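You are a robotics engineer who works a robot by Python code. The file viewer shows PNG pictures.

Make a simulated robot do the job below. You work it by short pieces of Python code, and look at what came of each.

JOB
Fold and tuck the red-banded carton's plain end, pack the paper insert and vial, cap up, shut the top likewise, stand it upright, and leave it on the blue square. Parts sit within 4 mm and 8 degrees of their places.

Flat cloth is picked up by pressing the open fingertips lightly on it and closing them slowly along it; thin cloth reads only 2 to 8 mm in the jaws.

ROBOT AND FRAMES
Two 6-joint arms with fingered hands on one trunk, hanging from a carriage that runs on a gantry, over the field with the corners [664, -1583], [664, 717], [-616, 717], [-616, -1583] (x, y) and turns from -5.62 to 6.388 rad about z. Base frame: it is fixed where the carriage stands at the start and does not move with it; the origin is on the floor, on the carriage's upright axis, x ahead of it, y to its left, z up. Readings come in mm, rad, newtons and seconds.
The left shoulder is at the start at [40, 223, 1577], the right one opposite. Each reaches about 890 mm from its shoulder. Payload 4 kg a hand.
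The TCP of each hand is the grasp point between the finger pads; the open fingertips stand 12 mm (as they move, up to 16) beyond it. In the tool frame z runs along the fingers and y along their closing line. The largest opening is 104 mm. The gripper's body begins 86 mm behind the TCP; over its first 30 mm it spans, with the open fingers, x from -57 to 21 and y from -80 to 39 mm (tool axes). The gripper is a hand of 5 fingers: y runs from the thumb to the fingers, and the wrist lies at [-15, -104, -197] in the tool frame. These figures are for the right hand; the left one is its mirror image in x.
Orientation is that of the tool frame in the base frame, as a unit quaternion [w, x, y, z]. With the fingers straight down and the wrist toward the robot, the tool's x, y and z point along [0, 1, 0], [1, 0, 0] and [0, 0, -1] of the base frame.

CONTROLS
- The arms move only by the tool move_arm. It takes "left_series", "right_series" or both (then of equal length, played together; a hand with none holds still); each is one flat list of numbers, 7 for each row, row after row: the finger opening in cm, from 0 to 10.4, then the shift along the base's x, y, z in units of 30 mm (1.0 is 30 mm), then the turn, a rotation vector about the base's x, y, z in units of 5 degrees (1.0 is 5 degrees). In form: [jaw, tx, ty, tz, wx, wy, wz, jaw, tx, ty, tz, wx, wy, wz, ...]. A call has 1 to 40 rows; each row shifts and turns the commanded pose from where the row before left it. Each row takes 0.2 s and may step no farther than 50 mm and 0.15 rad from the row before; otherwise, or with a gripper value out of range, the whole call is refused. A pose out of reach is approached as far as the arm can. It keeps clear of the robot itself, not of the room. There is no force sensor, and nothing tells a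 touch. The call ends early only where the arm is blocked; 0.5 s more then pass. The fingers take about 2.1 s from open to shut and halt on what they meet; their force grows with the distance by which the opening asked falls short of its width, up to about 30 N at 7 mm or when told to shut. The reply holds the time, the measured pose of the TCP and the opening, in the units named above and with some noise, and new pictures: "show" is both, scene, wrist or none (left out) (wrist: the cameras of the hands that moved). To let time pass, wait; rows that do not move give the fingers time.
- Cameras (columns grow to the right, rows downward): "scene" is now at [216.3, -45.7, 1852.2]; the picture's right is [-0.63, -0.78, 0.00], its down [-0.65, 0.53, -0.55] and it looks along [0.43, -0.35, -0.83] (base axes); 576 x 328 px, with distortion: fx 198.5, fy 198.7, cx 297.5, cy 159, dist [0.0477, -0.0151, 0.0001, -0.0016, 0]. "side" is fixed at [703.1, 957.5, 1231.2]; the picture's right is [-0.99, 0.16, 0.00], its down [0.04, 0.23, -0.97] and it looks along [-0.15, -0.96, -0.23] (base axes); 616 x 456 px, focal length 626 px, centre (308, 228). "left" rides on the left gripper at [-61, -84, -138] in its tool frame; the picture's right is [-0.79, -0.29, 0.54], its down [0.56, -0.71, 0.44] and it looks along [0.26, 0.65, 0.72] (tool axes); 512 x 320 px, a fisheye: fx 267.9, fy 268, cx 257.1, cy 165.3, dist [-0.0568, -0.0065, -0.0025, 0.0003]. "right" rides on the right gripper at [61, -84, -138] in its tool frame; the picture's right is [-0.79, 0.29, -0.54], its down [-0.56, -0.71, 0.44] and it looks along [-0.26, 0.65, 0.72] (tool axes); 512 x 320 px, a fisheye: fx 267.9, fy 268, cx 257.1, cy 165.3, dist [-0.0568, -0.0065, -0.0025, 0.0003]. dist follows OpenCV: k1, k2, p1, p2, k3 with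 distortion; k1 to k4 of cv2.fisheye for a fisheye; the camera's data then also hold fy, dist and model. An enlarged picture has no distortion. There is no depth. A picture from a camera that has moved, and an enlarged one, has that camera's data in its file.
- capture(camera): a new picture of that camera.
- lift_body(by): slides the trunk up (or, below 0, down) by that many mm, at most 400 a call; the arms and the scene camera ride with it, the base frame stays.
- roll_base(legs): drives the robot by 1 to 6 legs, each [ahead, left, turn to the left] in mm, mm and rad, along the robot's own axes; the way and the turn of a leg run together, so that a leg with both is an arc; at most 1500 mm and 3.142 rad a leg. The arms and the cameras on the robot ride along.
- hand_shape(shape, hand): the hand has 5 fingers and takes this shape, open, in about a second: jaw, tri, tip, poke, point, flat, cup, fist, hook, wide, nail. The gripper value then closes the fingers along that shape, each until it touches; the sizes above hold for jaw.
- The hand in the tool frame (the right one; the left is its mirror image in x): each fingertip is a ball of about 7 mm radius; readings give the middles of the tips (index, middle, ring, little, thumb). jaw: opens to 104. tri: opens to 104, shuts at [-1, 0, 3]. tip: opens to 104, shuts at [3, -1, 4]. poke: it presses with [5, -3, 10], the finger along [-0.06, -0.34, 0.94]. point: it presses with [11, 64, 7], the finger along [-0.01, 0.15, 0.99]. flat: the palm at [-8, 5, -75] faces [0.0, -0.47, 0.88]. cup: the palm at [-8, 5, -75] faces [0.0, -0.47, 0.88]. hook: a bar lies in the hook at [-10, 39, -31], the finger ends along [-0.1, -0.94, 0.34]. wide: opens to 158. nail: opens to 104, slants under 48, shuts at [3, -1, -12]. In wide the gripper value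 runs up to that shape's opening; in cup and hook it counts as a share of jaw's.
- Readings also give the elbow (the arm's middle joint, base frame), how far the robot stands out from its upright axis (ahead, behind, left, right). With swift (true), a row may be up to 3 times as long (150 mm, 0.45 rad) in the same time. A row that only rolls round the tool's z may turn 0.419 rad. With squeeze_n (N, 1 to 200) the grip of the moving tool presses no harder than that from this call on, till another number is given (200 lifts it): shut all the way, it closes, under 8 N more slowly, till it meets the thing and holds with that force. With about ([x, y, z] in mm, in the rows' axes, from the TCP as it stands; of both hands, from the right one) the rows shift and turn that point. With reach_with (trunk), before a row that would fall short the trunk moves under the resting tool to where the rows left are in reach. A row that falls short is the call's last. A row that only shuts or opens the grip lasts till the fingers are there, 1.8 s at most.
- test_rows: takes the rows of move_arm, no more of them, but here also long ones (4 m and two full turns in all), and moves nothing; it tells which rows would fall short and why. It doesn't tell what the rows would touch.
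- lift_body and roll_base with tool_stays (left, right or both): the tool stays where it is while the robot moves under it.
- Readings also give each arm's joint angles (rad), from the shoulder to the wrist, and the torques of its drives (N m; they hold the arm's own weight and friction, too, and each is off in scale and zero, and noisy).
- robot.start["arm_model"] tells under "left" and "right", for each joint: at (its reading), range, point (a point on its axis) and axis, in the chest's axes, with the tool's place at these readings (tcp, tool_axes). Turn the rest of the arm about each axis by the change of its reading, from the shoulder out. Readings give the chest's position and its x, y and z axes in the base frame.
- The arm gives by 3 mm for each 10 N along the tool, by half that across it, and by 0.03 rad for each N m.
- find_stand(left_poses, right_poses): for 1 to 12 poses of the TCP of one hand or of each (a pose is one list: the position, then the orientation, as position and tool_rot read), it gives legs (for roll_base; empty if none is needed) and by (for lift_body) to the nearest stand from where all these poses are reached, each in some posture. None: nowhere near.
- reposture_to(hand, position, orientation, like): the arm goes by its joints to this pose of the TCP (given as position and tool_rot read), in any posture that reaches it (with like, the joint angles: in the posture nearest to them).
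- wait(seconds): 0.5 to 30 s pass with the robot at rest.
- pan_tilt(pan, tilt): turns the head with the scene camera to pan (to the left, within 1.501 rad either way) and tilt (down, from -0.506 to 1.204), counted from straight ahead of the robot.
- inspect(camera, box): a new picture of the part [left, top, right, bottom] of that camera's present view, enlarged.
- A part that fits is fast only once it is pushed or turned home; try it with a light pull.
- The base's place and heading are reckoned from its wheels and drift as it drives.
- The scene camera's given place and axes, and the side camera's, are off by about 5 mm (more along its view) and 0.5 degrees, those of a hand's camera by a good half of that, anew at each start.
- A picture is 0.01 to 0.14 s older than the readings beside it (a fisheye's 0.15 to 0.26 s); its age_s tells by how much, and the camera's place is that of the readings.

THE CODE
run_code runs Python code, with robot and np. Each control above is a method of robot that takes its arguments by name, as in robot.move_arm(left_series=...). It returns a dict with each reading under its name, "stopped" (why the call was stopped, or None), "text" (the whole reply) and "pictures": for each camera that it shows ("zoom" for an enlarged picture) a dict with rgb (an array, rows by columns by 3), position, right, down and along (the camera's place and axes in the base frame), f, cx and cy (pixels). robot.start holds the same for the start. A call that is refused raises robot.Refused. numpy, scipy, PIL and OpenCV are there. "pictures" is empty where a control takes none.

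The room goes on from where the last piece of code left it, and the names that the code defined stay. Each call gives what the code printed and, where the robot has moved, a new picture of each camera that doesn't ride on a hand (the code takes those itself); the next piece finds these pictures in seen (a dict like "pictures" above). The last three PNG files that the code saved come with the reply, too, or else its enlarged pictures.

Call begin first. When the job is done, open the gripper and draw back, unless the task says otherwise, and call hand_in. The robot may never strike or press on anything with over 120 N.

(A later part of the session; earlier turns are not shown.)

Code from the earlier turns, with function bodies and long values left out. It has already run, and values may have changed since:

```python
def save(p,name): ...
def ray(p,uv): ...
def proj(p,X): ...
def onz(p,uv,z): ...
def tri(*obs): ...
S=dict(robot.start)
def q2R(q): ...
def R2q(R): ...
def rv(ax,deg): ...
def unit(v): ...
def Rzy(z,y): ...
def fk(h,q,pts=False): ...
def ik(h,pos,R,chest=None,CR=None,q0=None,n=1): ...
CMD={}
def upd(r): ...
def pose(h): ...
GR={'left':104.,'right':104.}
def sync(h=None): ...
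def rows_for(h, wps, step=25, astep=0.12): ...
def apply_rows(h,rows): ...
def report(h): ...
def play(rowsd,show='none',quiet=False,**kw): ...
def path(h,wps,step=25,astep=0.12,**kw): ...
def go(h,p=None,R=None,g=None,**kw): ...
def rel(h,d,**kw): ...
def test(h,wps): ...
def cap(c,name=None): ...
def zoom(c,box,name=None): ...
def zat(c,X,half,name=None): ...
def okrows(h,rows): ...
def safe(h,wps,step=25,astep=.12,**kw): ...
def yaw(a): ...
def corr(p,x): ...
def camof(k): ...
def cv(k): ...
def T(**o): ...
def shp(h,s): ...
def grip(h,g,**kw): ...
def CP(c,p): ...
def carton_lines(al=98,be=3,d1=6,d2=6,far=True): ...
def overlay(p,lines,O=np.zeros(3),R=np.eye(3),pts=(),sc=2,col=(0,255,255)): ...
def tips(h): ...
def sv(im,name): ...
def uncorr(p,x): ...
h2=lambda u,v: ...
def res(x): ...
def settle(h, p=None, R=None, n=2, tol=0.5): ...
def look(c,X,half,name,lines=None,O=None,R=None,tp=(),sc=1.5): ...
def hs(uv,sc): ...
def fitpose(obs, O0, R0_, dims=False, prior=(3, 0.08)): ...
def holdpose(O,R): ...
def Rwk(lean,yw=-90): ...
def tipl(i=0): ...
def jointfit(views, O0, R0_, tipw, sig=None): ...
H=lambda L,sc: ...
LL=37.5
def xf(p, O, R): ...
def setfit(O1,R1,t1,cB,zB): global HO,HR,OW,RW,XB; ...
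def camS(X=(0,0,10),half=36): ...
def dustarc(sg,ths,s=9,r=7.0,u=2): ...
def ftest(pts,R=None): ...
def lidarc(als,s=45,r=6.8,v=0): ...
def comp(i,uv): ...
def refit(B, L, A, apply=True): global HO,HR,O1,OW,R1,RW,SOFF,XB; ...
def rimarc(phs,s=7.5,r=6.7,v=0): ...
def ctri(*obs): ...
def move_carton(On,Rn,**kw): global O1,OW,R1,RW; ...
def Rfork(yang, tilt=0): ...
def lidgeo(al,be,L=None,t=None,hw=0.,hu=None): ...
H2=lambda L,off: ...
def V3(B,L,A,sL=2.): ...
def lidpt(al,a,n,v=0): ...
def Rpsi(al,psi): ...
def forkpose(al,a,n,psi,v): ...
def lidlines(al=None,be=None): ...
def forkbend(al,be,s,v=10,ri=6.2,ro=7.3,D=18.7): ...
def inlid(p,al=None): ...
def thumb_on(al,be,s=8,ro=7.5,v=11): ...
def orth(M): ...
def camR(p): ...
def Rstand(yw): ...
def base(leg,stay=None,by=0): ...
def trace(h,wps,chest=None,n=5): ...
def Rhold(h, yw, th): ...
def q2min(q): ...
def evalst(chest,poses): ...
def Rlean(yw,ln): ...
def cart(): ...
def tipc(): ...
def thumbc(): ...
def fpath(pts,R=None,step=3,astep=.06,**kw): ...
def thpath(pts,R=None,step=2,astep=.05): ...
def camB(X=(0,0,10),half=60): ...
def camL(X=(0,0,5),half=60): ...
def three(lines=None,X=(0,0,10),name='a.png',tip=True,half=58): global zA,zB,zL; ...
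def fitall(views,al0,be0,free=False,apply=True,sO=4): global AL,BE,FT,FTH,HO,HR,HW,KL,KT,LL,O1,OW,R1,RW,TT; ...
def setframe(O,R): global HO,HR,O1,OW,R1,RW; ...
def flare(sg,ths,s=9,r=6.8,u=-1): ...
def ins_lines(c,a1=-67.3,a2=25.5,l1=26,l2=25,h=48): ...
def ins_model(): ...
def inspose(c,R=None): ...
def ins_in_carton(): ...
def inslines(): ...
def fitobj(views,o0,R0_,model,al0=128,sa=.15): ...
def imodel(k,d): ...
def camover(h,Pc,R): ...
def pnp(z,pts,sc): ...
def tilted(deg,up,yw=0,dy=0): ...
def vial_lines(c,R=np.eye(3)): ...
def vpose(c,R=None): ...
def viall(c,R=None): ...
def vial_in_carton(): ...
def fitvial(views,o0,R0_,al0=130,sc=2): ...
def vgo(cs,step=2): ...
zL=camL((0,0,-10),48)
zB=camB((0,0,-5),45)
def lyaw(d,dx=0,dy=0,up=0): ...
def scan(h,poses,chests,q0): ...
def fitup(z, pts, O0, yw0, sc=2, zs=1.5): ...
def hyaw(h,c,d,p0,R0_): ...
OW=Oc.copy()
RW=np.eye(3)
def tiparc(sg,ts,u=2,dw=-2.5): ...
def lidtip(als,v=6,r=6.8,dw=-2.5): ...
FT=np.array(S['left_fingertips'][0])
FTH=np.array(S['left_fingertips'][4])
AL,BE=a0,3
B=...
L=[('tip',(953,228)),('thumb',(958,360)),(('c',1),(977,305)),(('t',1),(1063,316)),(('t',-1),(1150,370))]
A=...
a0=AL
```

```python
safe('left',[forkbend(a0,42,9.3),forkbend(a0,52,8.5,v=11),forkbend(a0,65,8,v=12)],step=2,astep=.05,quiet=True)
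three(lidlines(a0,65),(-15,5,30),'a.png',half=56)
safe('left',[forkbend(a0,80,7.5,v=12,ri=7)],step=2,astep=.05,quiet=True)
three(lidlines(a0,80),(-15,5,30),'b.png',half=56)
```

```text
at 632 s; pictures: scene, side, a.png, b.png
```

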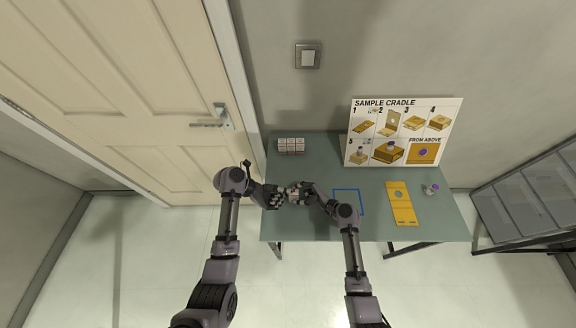

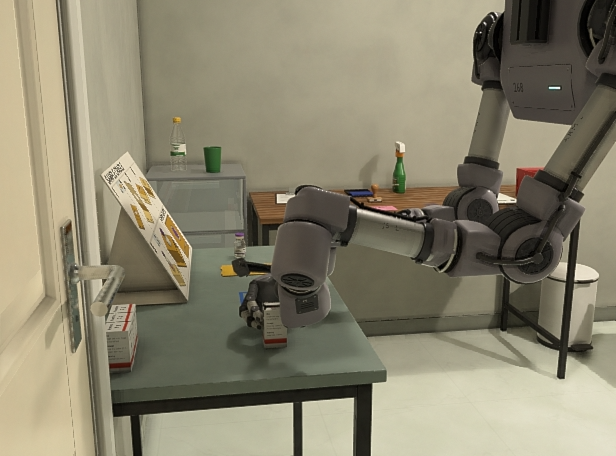

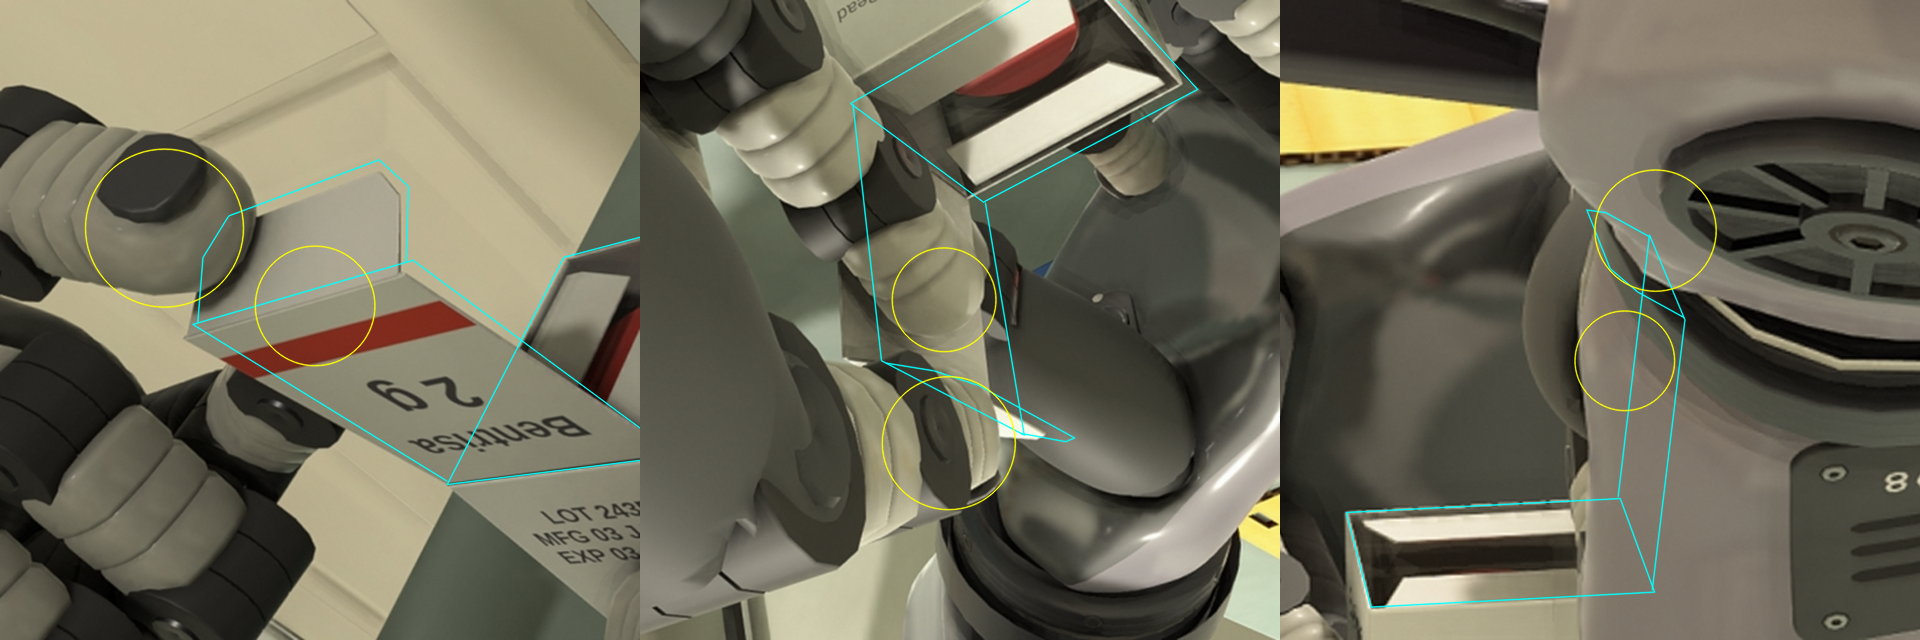

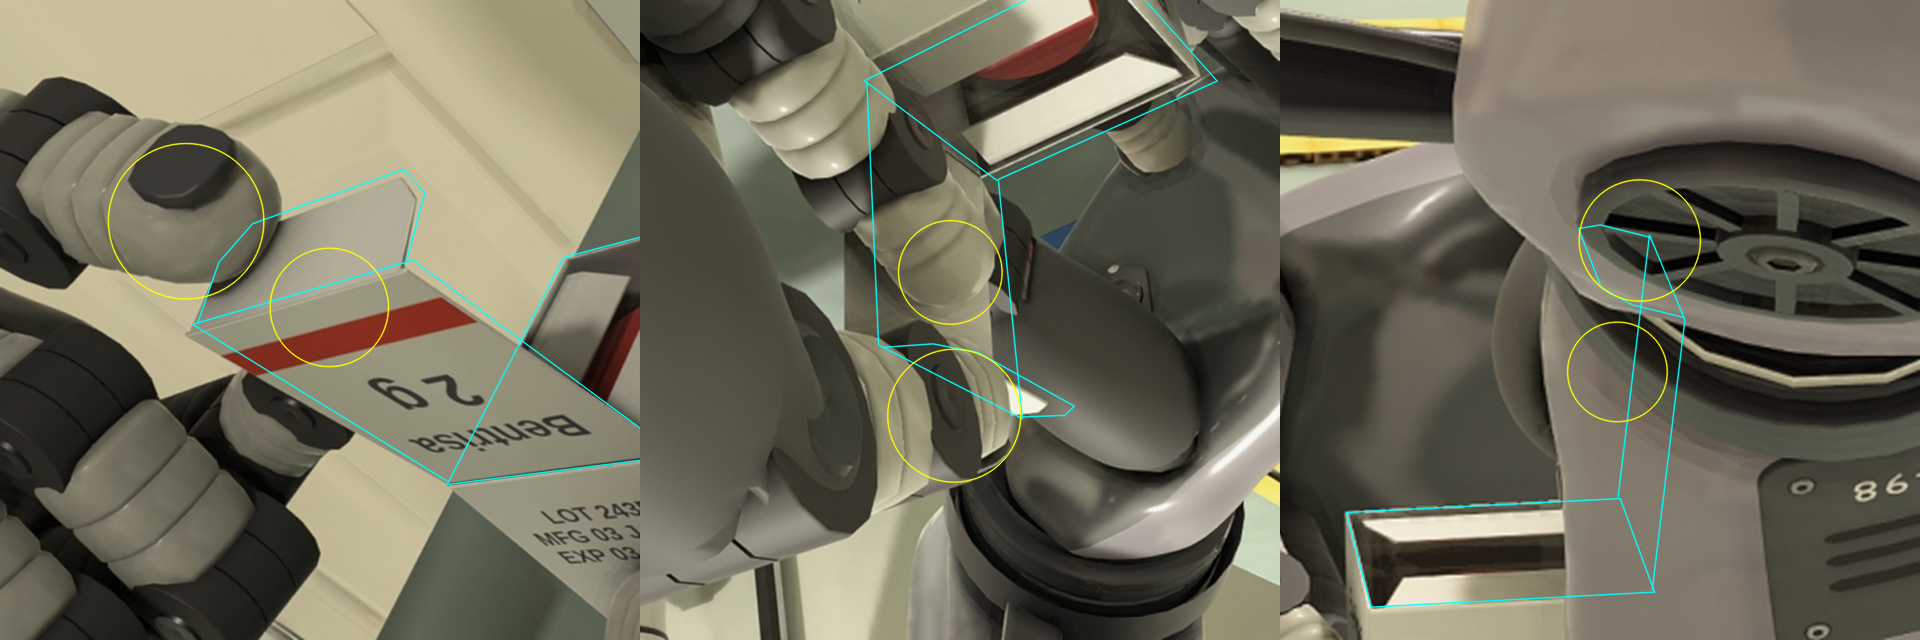

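```python
B=[((-1,1,0),(451,488)),((1,1,0),(567,259)),(('c',1),(186,335)),(('c',-1),(407,267)),(('t',-1),(403,178)),('thumb',(201,207))]
L=[((1,-1,0),(1199,77)),((-1,-1,0),(983,178)),(('c',1),(843,334)),(('t',-1),(1047,404)),('tip',(940,262)),('thumb',(946,404))]
A=[((1,-1,0),(1347,513)),((1,1,0),(1371,607))]
fitall(V3(B,L,A),a0,80)
print(inlid(tipc()),inlid(thumbc()),np.linalg.norm(FT-FTH))
d=FT-FTH; Rr=RW.T@CMD['left'][1]
for b in (80,88,96,104):
    th=thumb_on(AL,b,9.5,v=9); print(b,inlid(th),'index',inlid(th+Rr@d))
```

```text
O [-0.42 -1.2  -0.28] rot [-0.91 -0.02  0.31] tip [-13.27  11.33  28.82] (was [-14.86  12.    28.53] ) thumb [-16.06  11.09  46.84]
al,be 98.6 83.5 C [-24.14   0.    37.62] T [-13.68   0.    40.44]
res [ 0.5 -0.2  0.2  0.3  0.9  0.3  0.2  0.3 -1.7 -0.5  0.  -0.1  1.1  0.  -1.7 -0.9  1.6  2.9 -1.  -2.3  0.  -0.  -0.3  0.  -0.9 -1.6  0.9  1.6]
OW [601.27 -30.53 866.29] up [-0.01  0.01  1.  ]
[-10.37   9.44  11.33] [ 7.87  9.36 11.09] 18.23925750079495
80 [9.04 8.05 9.  ] index [-9.2   8.13  9.24]
88 [7.83 9.23 9.  ] index [-10.41   9.31   9.24]
96 [ 6.47 10.23  9.  ] index [-11.77  10.31   9.24]
104 [ 4.98 11.03  9.  ] index [-13.26  11.11   9.24]
at 632 s; pictures: none, as the robot has not moved
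```

```python
a1=AL
thpath([thumb_on(a1,b,9.5,v=9.5) for b in (86,92,98)],step=1.5)
three(lidlines(a1,98),(-15,5,30),'a.png',half=56)
thpath([thumb_on(a1,b,9.5,v=9.5) for b in (104,)],step=1.5)
three(lidlines(a1,100),(-15,5,30),'b.png',half=56)
```

```text
at 635 s; pictures: scene, side, a.png, b.png
```

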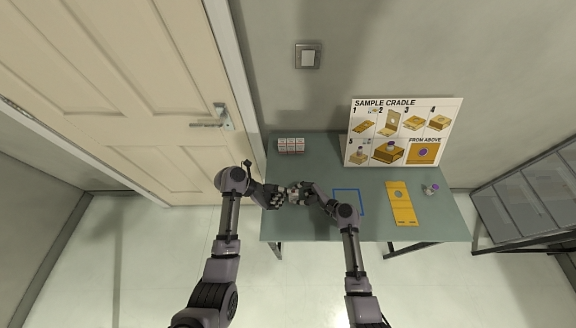

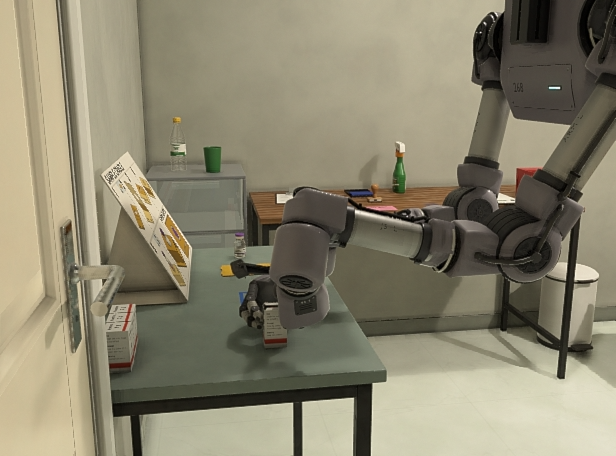

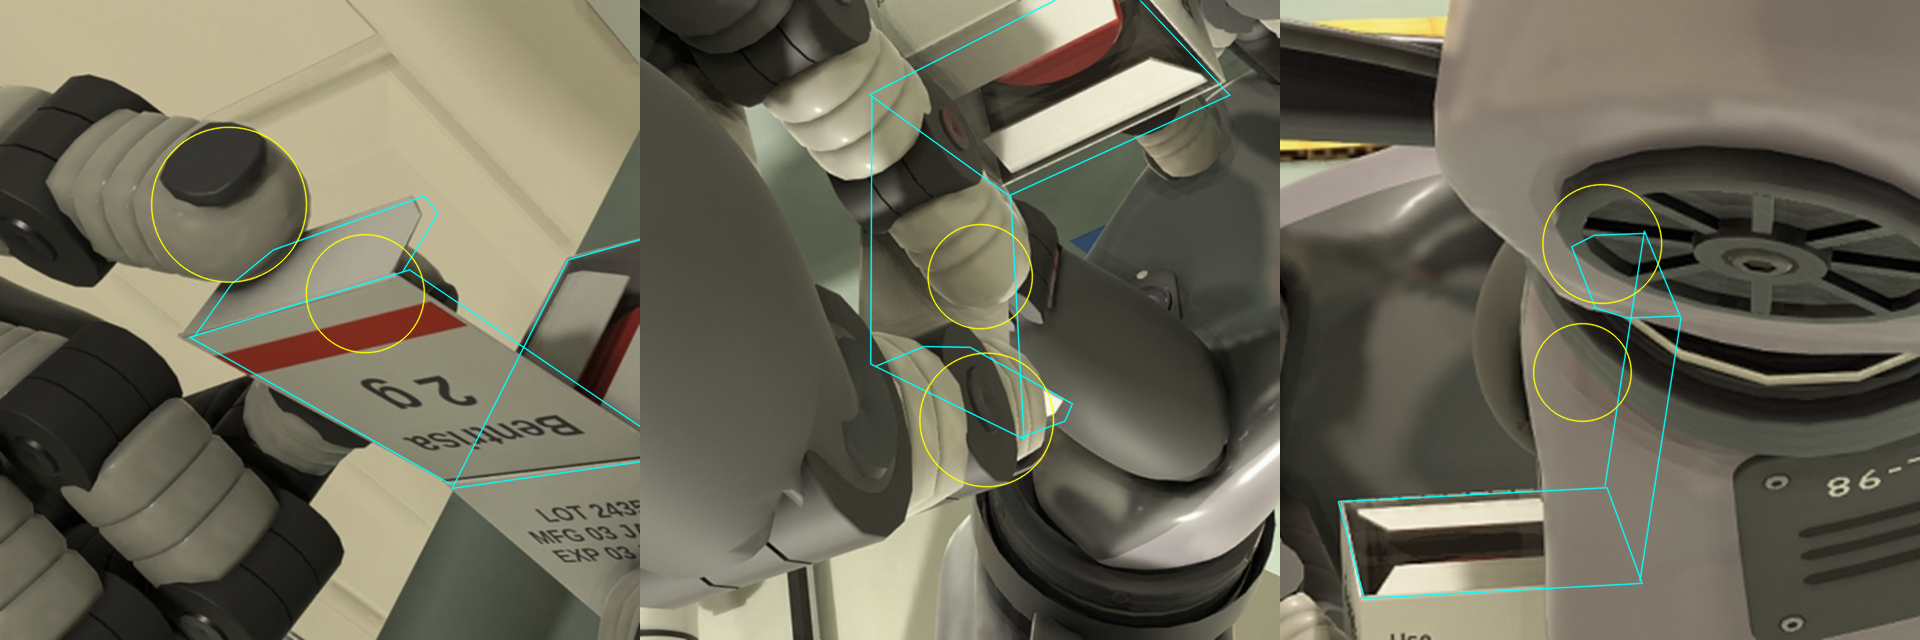

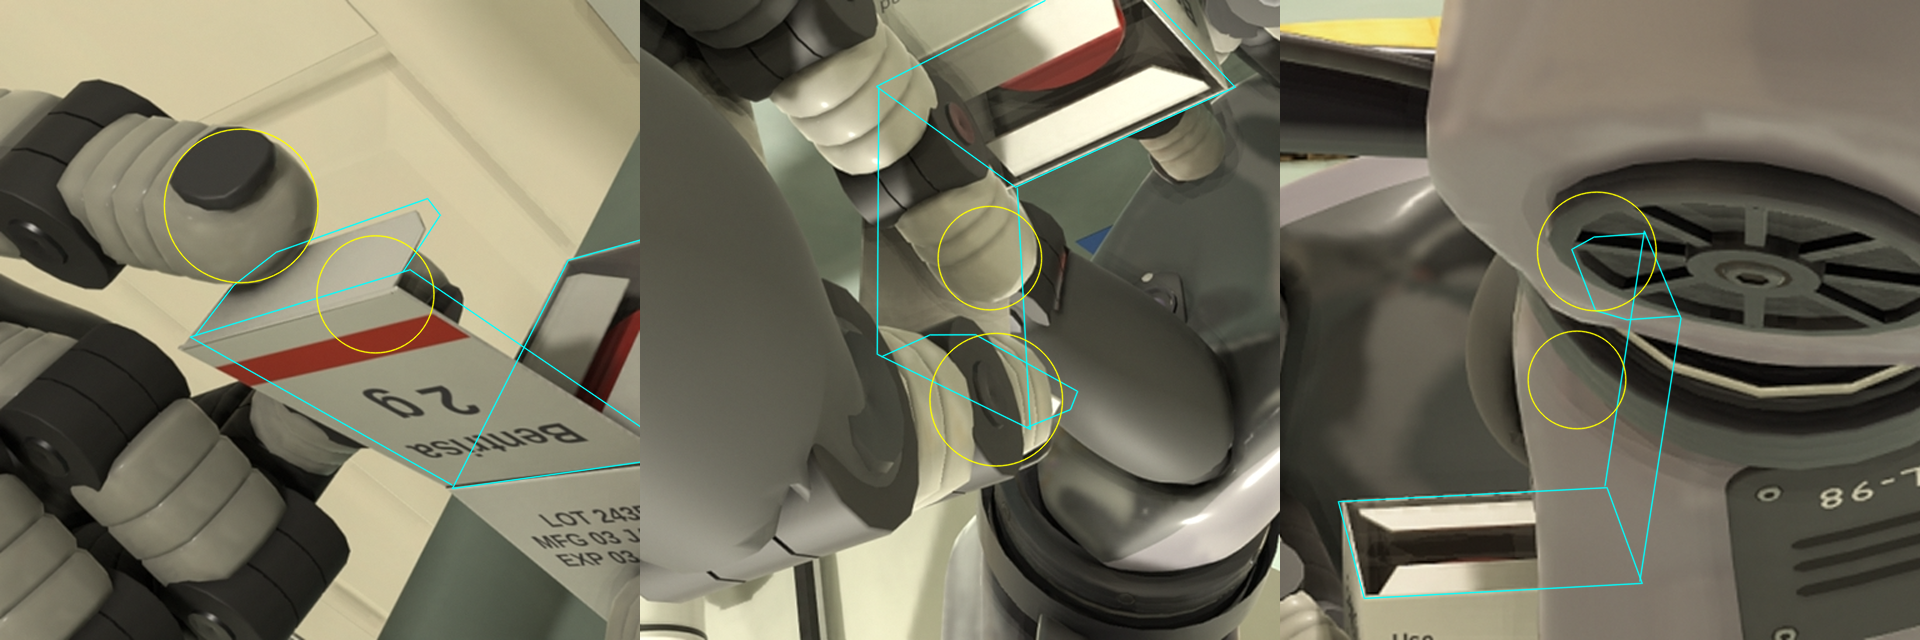

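```python
p=thumbc(); thpath([p+[0,0,1.8],p+[0,30,1.8]],step=4)
p=CMD['left'][0].copy()
safe('left',[(p+[0,25,25],None),(p+[-10,50,75],Rfork(-50)),(p+[-10,60,95],Rfork(-10))],step=20,astep=.1,quiet=True)
upd(robot.wait(seconds=.5))
zA=camS((-12,0,20),22); zB=camB((-15,0,25),52)
sv(overlay(zA,[],sc=2),'a.png'); sv(overlay(zB,[],sc=2),'b.png')
```

```text
at 642 s; pictures: scene, side, a.png, b.png
```

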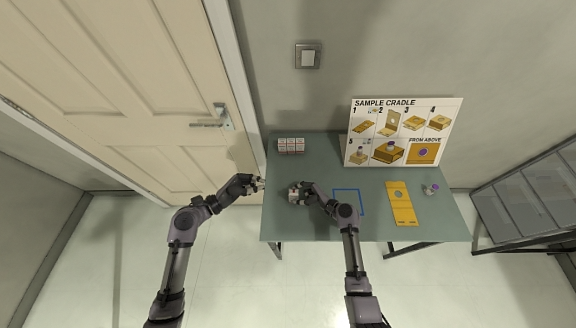

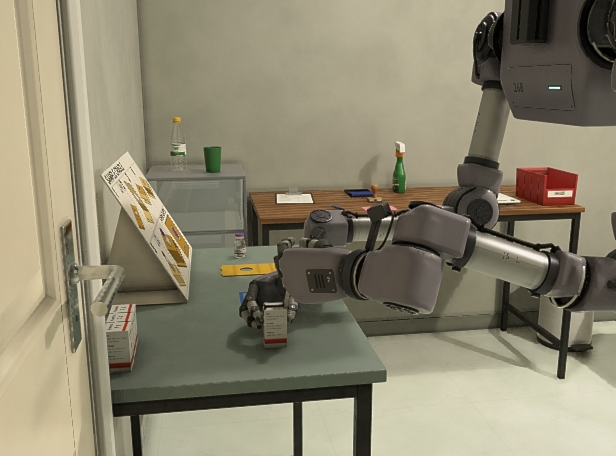

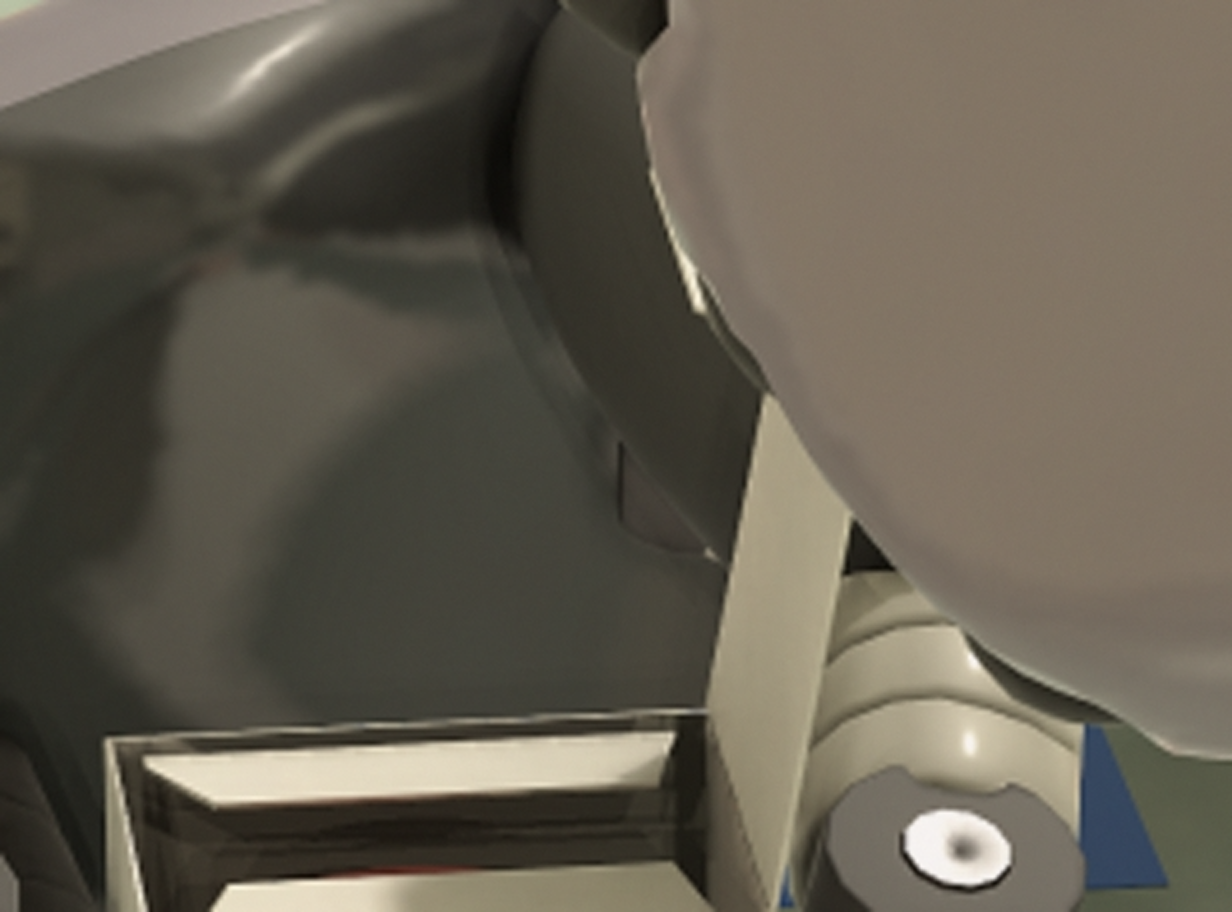

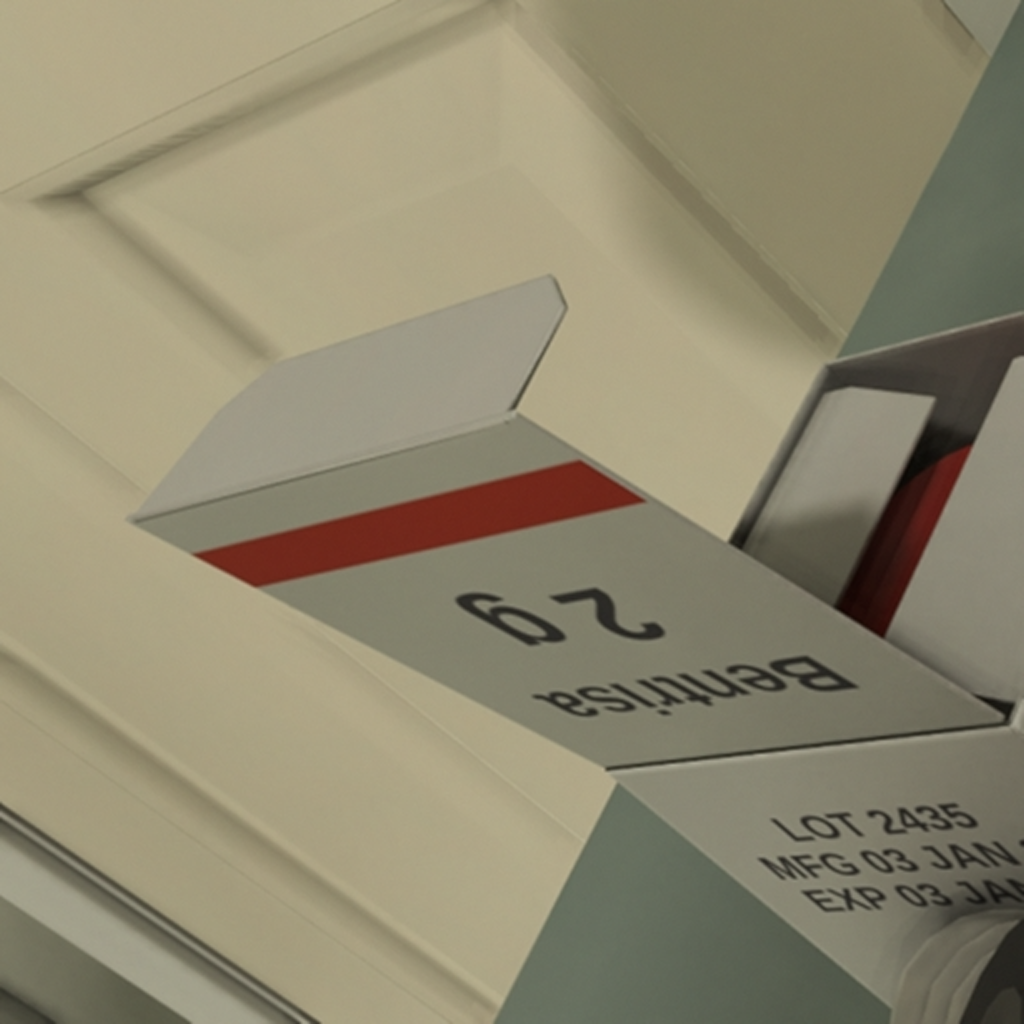

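```python
shp('left','poke'); GR['left']=104; grip('left',104)
p=CMD['left'][0].copy()
wl=[(p+[0,-15,0],Rwk(42)),(OW+[-40,30,80],Rwk(30))]
trace('left',wl,n=8)
safe('left',wl,step=20,astep=.1,quiet=True); upd(robot.wait(seconds=.5))
FT=np.array(S['left_fingertips'][0]); print(FT)
fpath([(-44,6,62),(-42,2,38)],step=6)
three(lidlines(101,99),(-15,0,25),'a.png',half=60)
zA2=camS((-12,0,20),24); sv(overlay(zA2,[],sc=2),'b.png')
```

```text
1.0 [ 0.4   0.21  1.64  1.61 -1.64 -1.1 ] err 0.000
1.0 [ 0.35 -0.05  1.7   1.16 -1.75 -1.12] err 0.000
[-5.6  0.3  3.1]
at 653 s; pictures: scene, side, a.png, b.png
```

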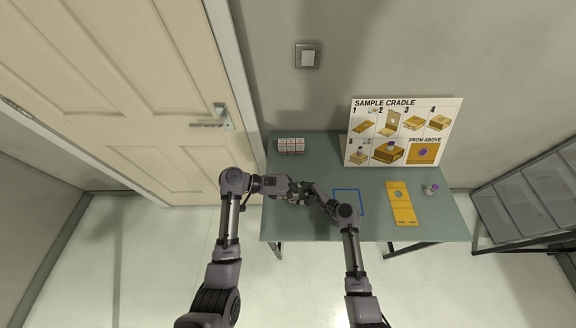

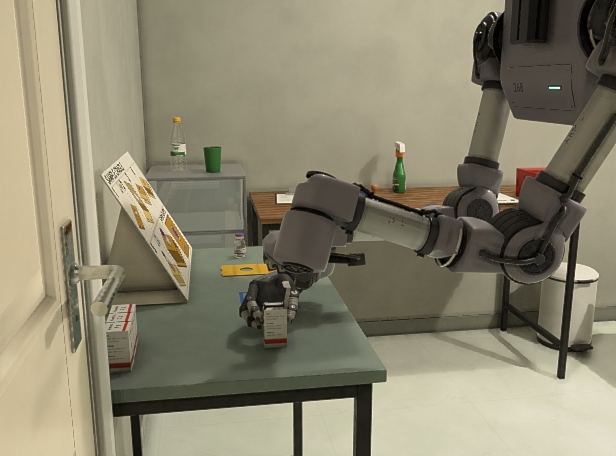

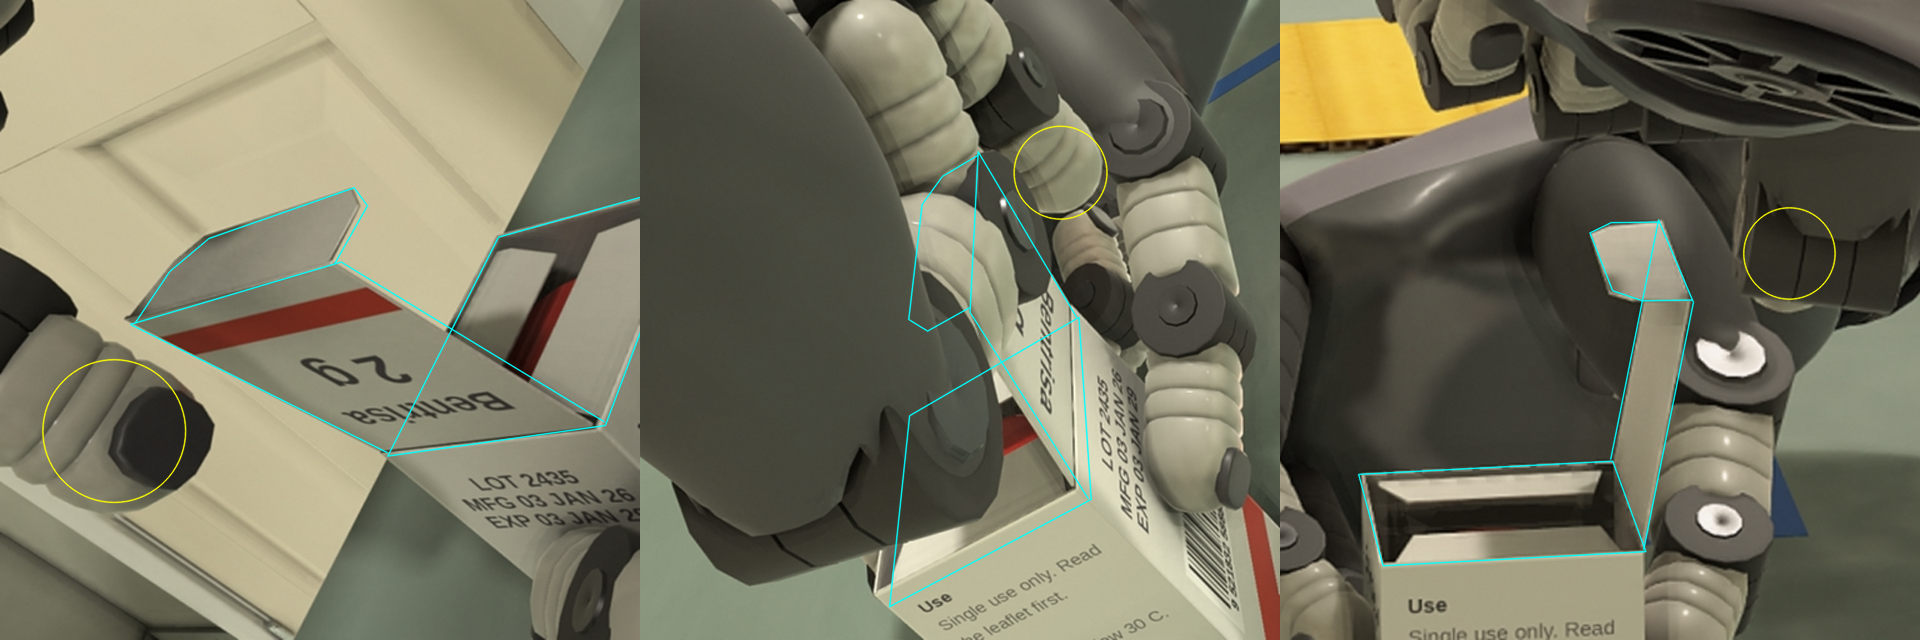

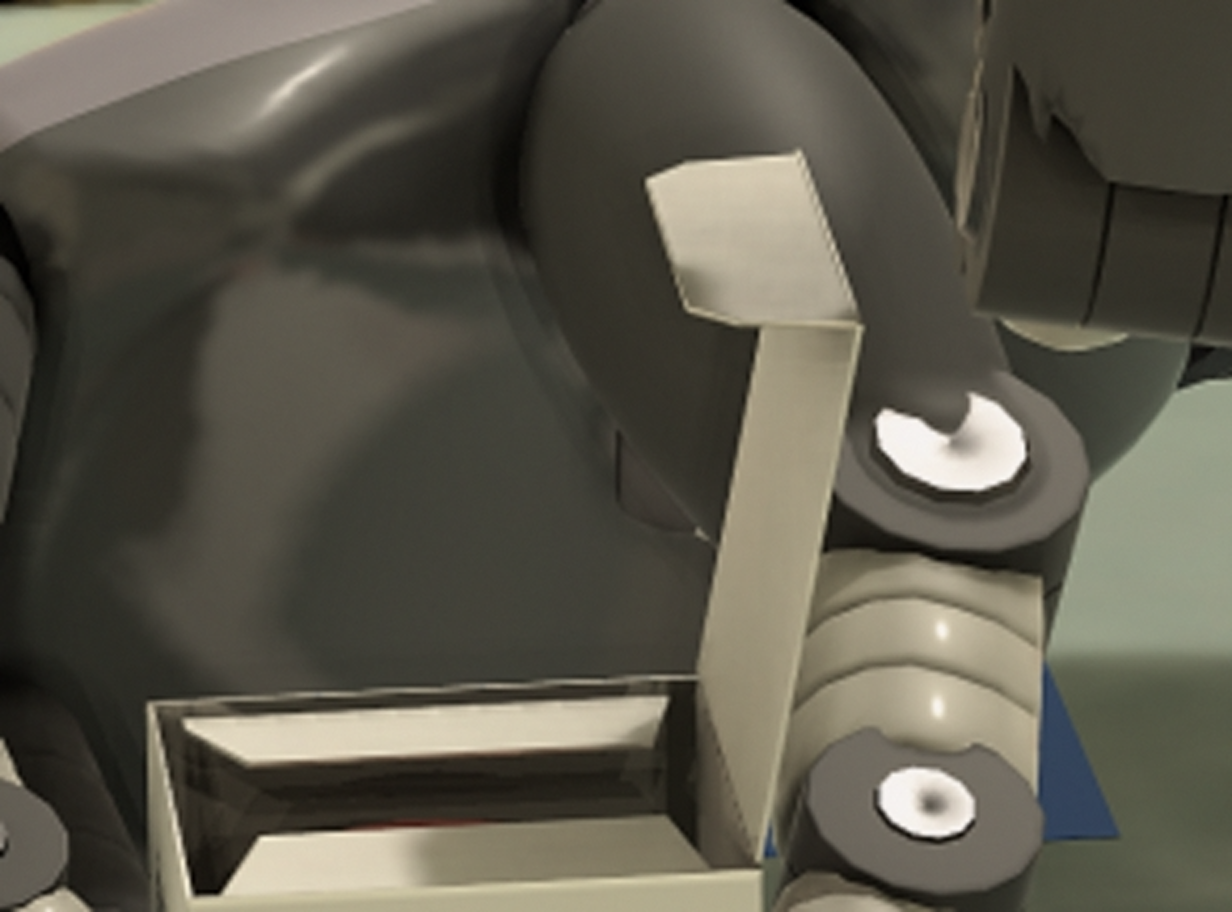

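```python
B=[((-1,1,0),(388,456)),((1,1,0),(497,235)),((-1,-1,0),(603,426)),(('c',1),(126,320)),(('c',-1),(334,260)),(('t',-1),(351,189)),(('t',1),(203,238)),('tip',(123,433))]
L=[((-1,1,0),(1077,490)),((1,1,0),(875,597)),('tip',(1057,170))]
vs=V3(B,L,[])+[(zA2,1.5,[(k,hs(uv,2)) for k,uv in [((1,-1,0),(147,704)),((-1,-1,0),(698,676)),((-1,1,0),(762,866)),(('c',-1),(800,151)),(('c',1),(861,325)),(('t',-1),(646,181)),(('t',1),(688,310))]])]
zA=zA2
fitall(vs,101,99)
for a in (25,21,17,14,11): print(a,lidgeo(a,BE)[1])
```

```text
O [ 0.06 -0.86  0.86] rot [ 0.16  0.05 -0.84] tip [-41.58   1.87  36.51] (was [-42.   2.  38.] ) thumb [-35.63   9.91  30.93]
al,be 101.0 101.3 C [-25.73   0.    37.32] T [-14.94   0.    37.28]
res [-2.1 -1.2  1.2 -0.3 -0.3  0.5 -1.3  0.6 -0.4  0.5  0.3 -0.8  2.7 -0.6  0.1  1.3  0.9  0.8  0.5 -0.8 -2.  -0.1 -0.7 -0.3  0.   0.1 -0.2  2.5 -1.7
 -1.3  1.4  0.3  0.2  0.4  0.9 -1.7]
OW [600.78 -30.9  867.73] up [-0.  0.  1.]
25 [18.32  0.    5.46]
21 [18.61  0.    2.88]
17 [18.72  0.    0.28]
14 [18.68  0.   -1.67]
11 [18.54  0.   -3.61]
at 653 s; pictures: none, as the robot has not moved
```

```python
fpath([lidpt(101,32.5,-9,1)]+[lidpt(a,32.5,-6.8,1) for a in (98,90,80,70,60,50,40,32,25)],step=3)
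three(lidlines(25,101),(5,0,5),'a.png',half=50)
zA2=camS((8,0,4),18); sv(overlay(zA2,[],sc=1.6),'b.png')
```

```text
at 659 s; pictures: scene, side, a.png, b.png
```

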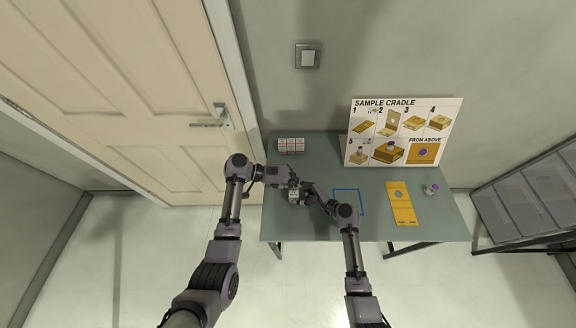

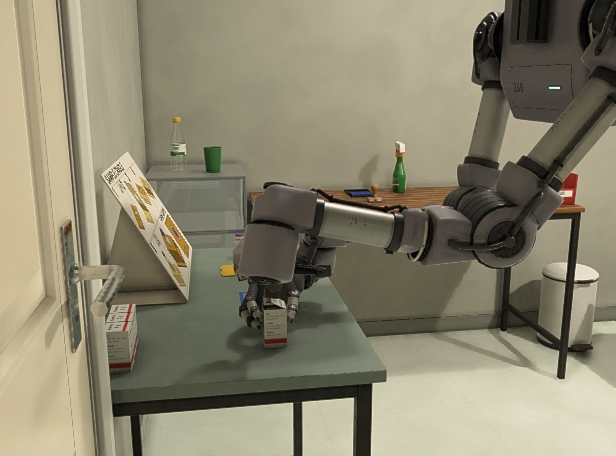

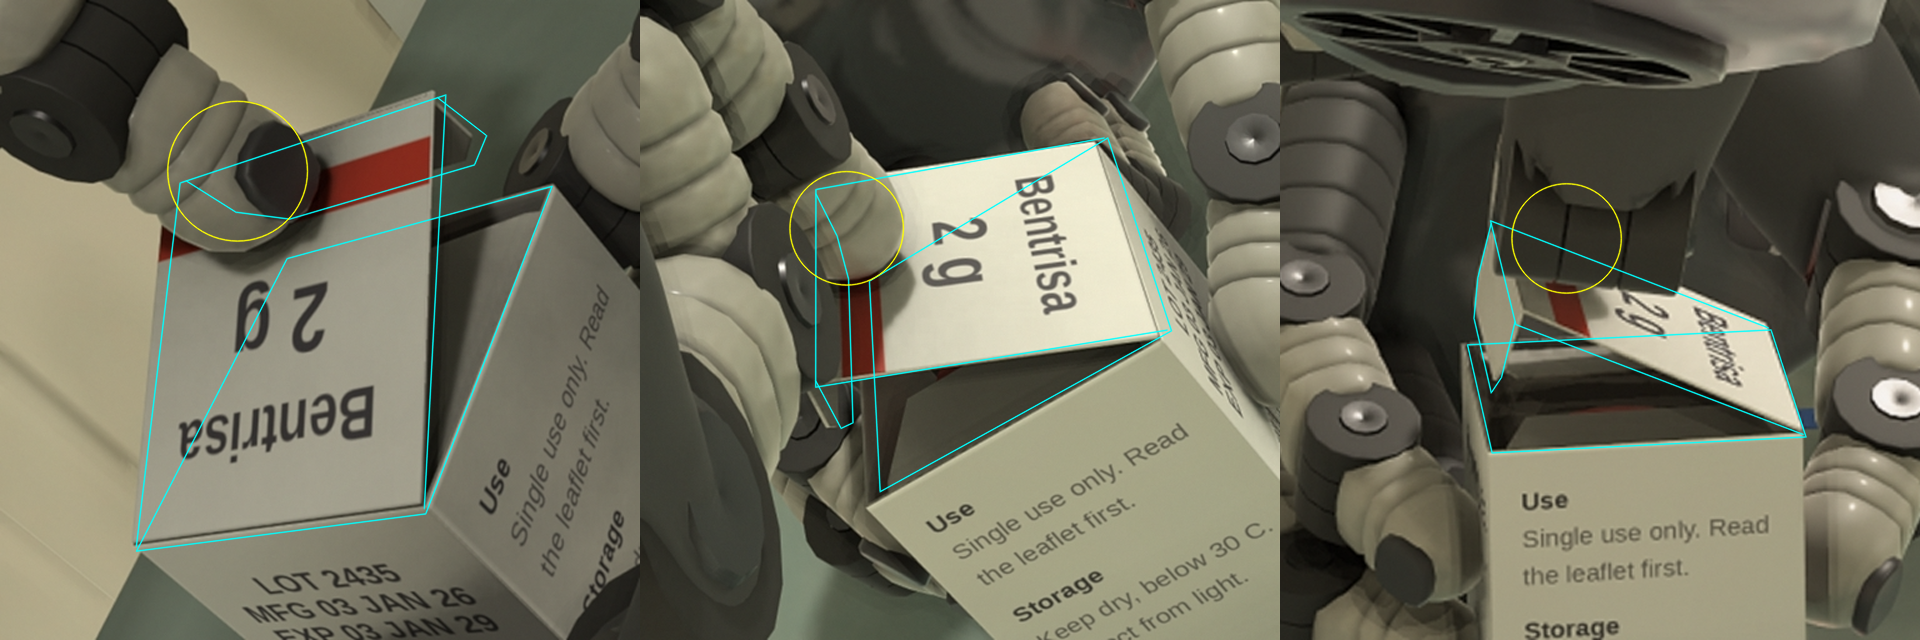

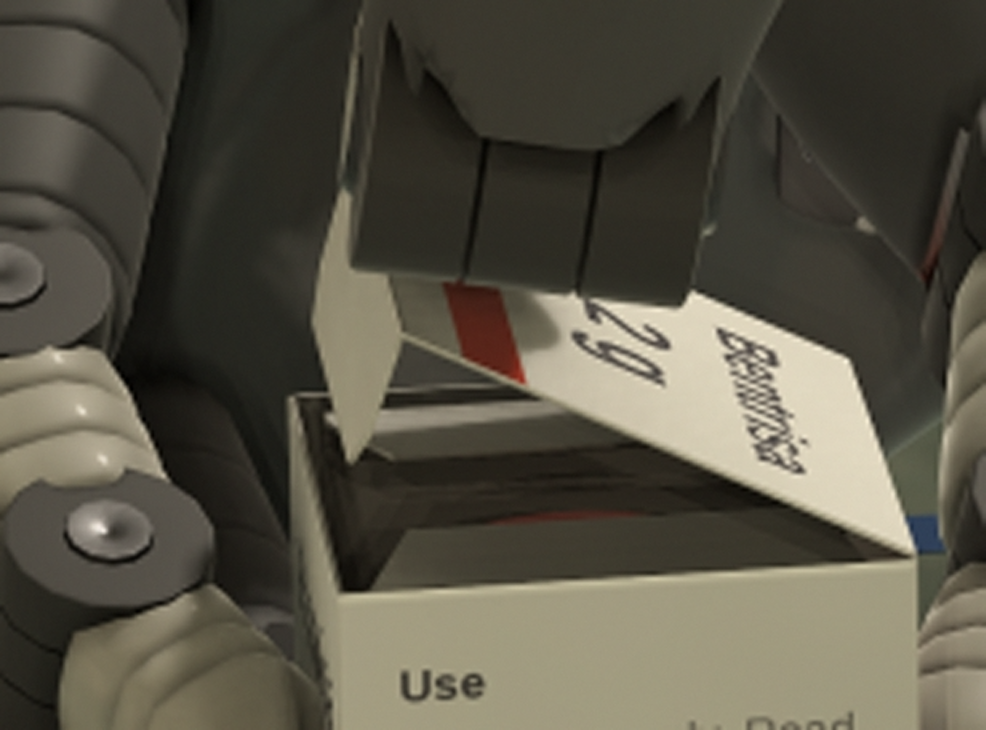

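```python
ims=[]
for a in (19,15,11):
    fpath([lidpt(a,32.5,-6.8,1)],step=1.2); upd(robot.wait(seconds=.5))
    z=camS((8,0,2),18); ims.append(overlay(z,[],sc=1.05))
sv(np.hstack(ims),'a.png')
sv(overlay(camB((8,0,2),42),[],sc=1.5),'b.png')
```

```text
at 663 s; pictures: scene, side, a.png, b.png
```

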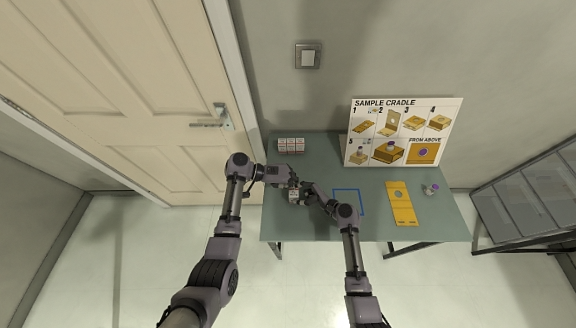

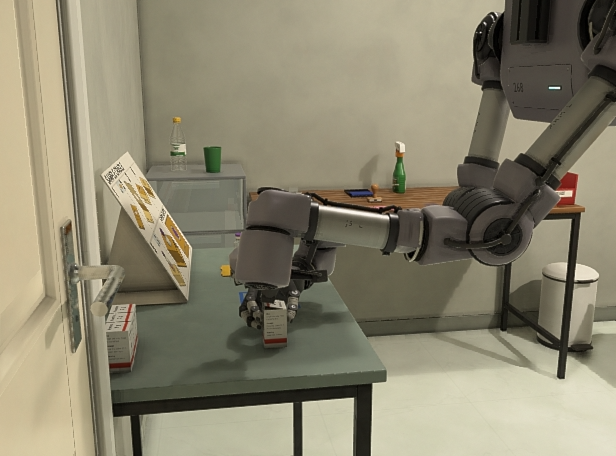

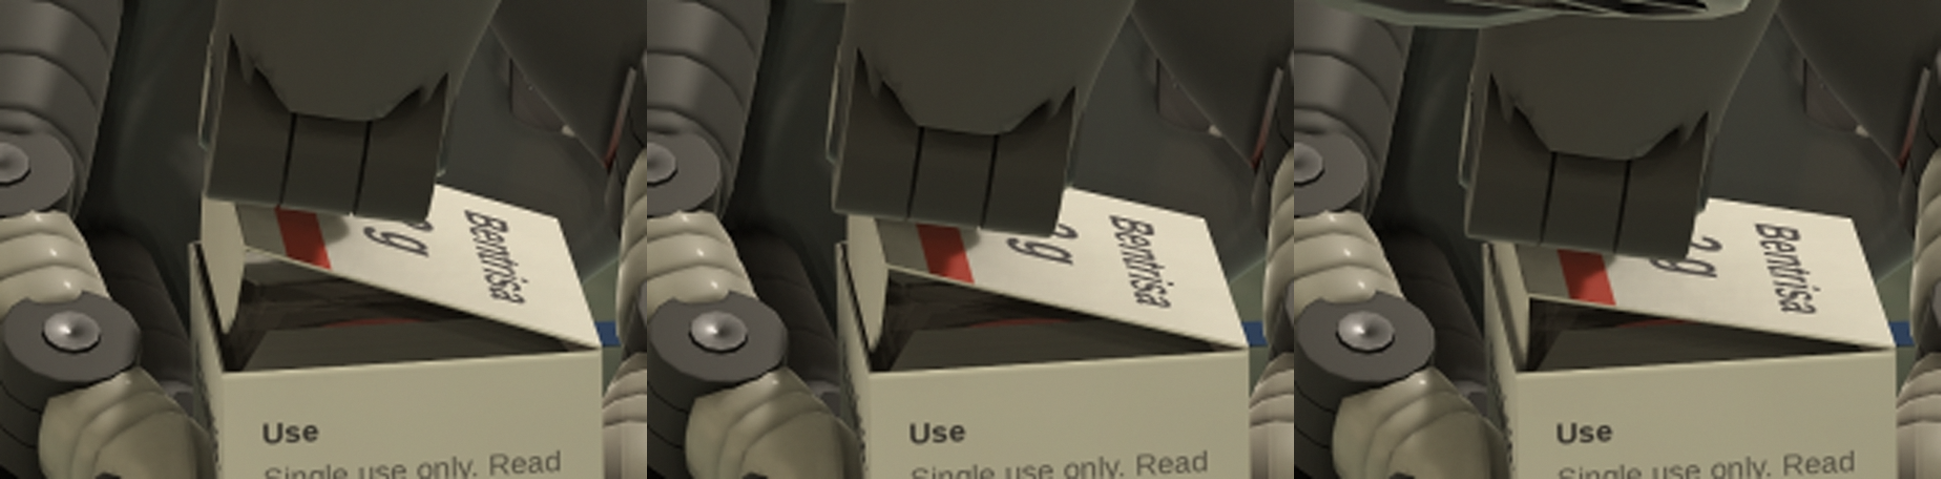

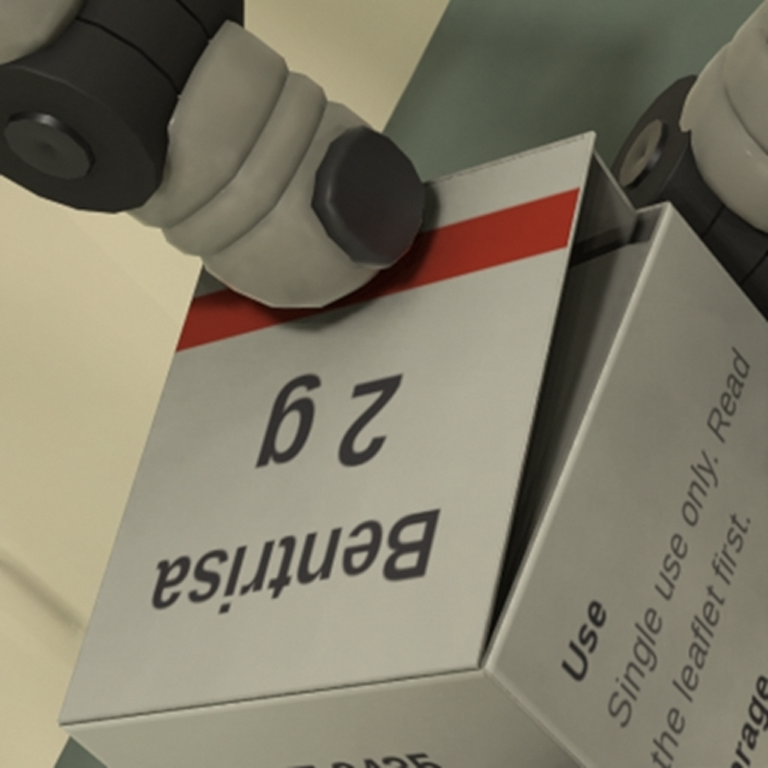

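```python
ims=[]
for p in (lidpt(5,32.5,-6.8,1),lidpt(0,32.5,-6.8,1),lidpt(0,32.5,-4.8,1)):
    fpath([p],step=1.0); upd(robot.wait(seconds=.5))
    z=camS((4,0,0),18); ims.append(overlay(z,[],sc=1.05))
sv(np.hstack(ims),'a.png')
sv(overlay(camB((4,0,0),46),[],sc=1.5),'b.png'); report('left')
```

```text
left pos [621.1 -29.9 875.9] err [ 0.73 -1.63  0.48] aerr [-0.27  0.   -0.  ] w 0.0 q [ 0.54 -0.09  1.18  1.09 -1.59 -1.42]
at 667 s; pictures: scene, side, a.png, b.png
```

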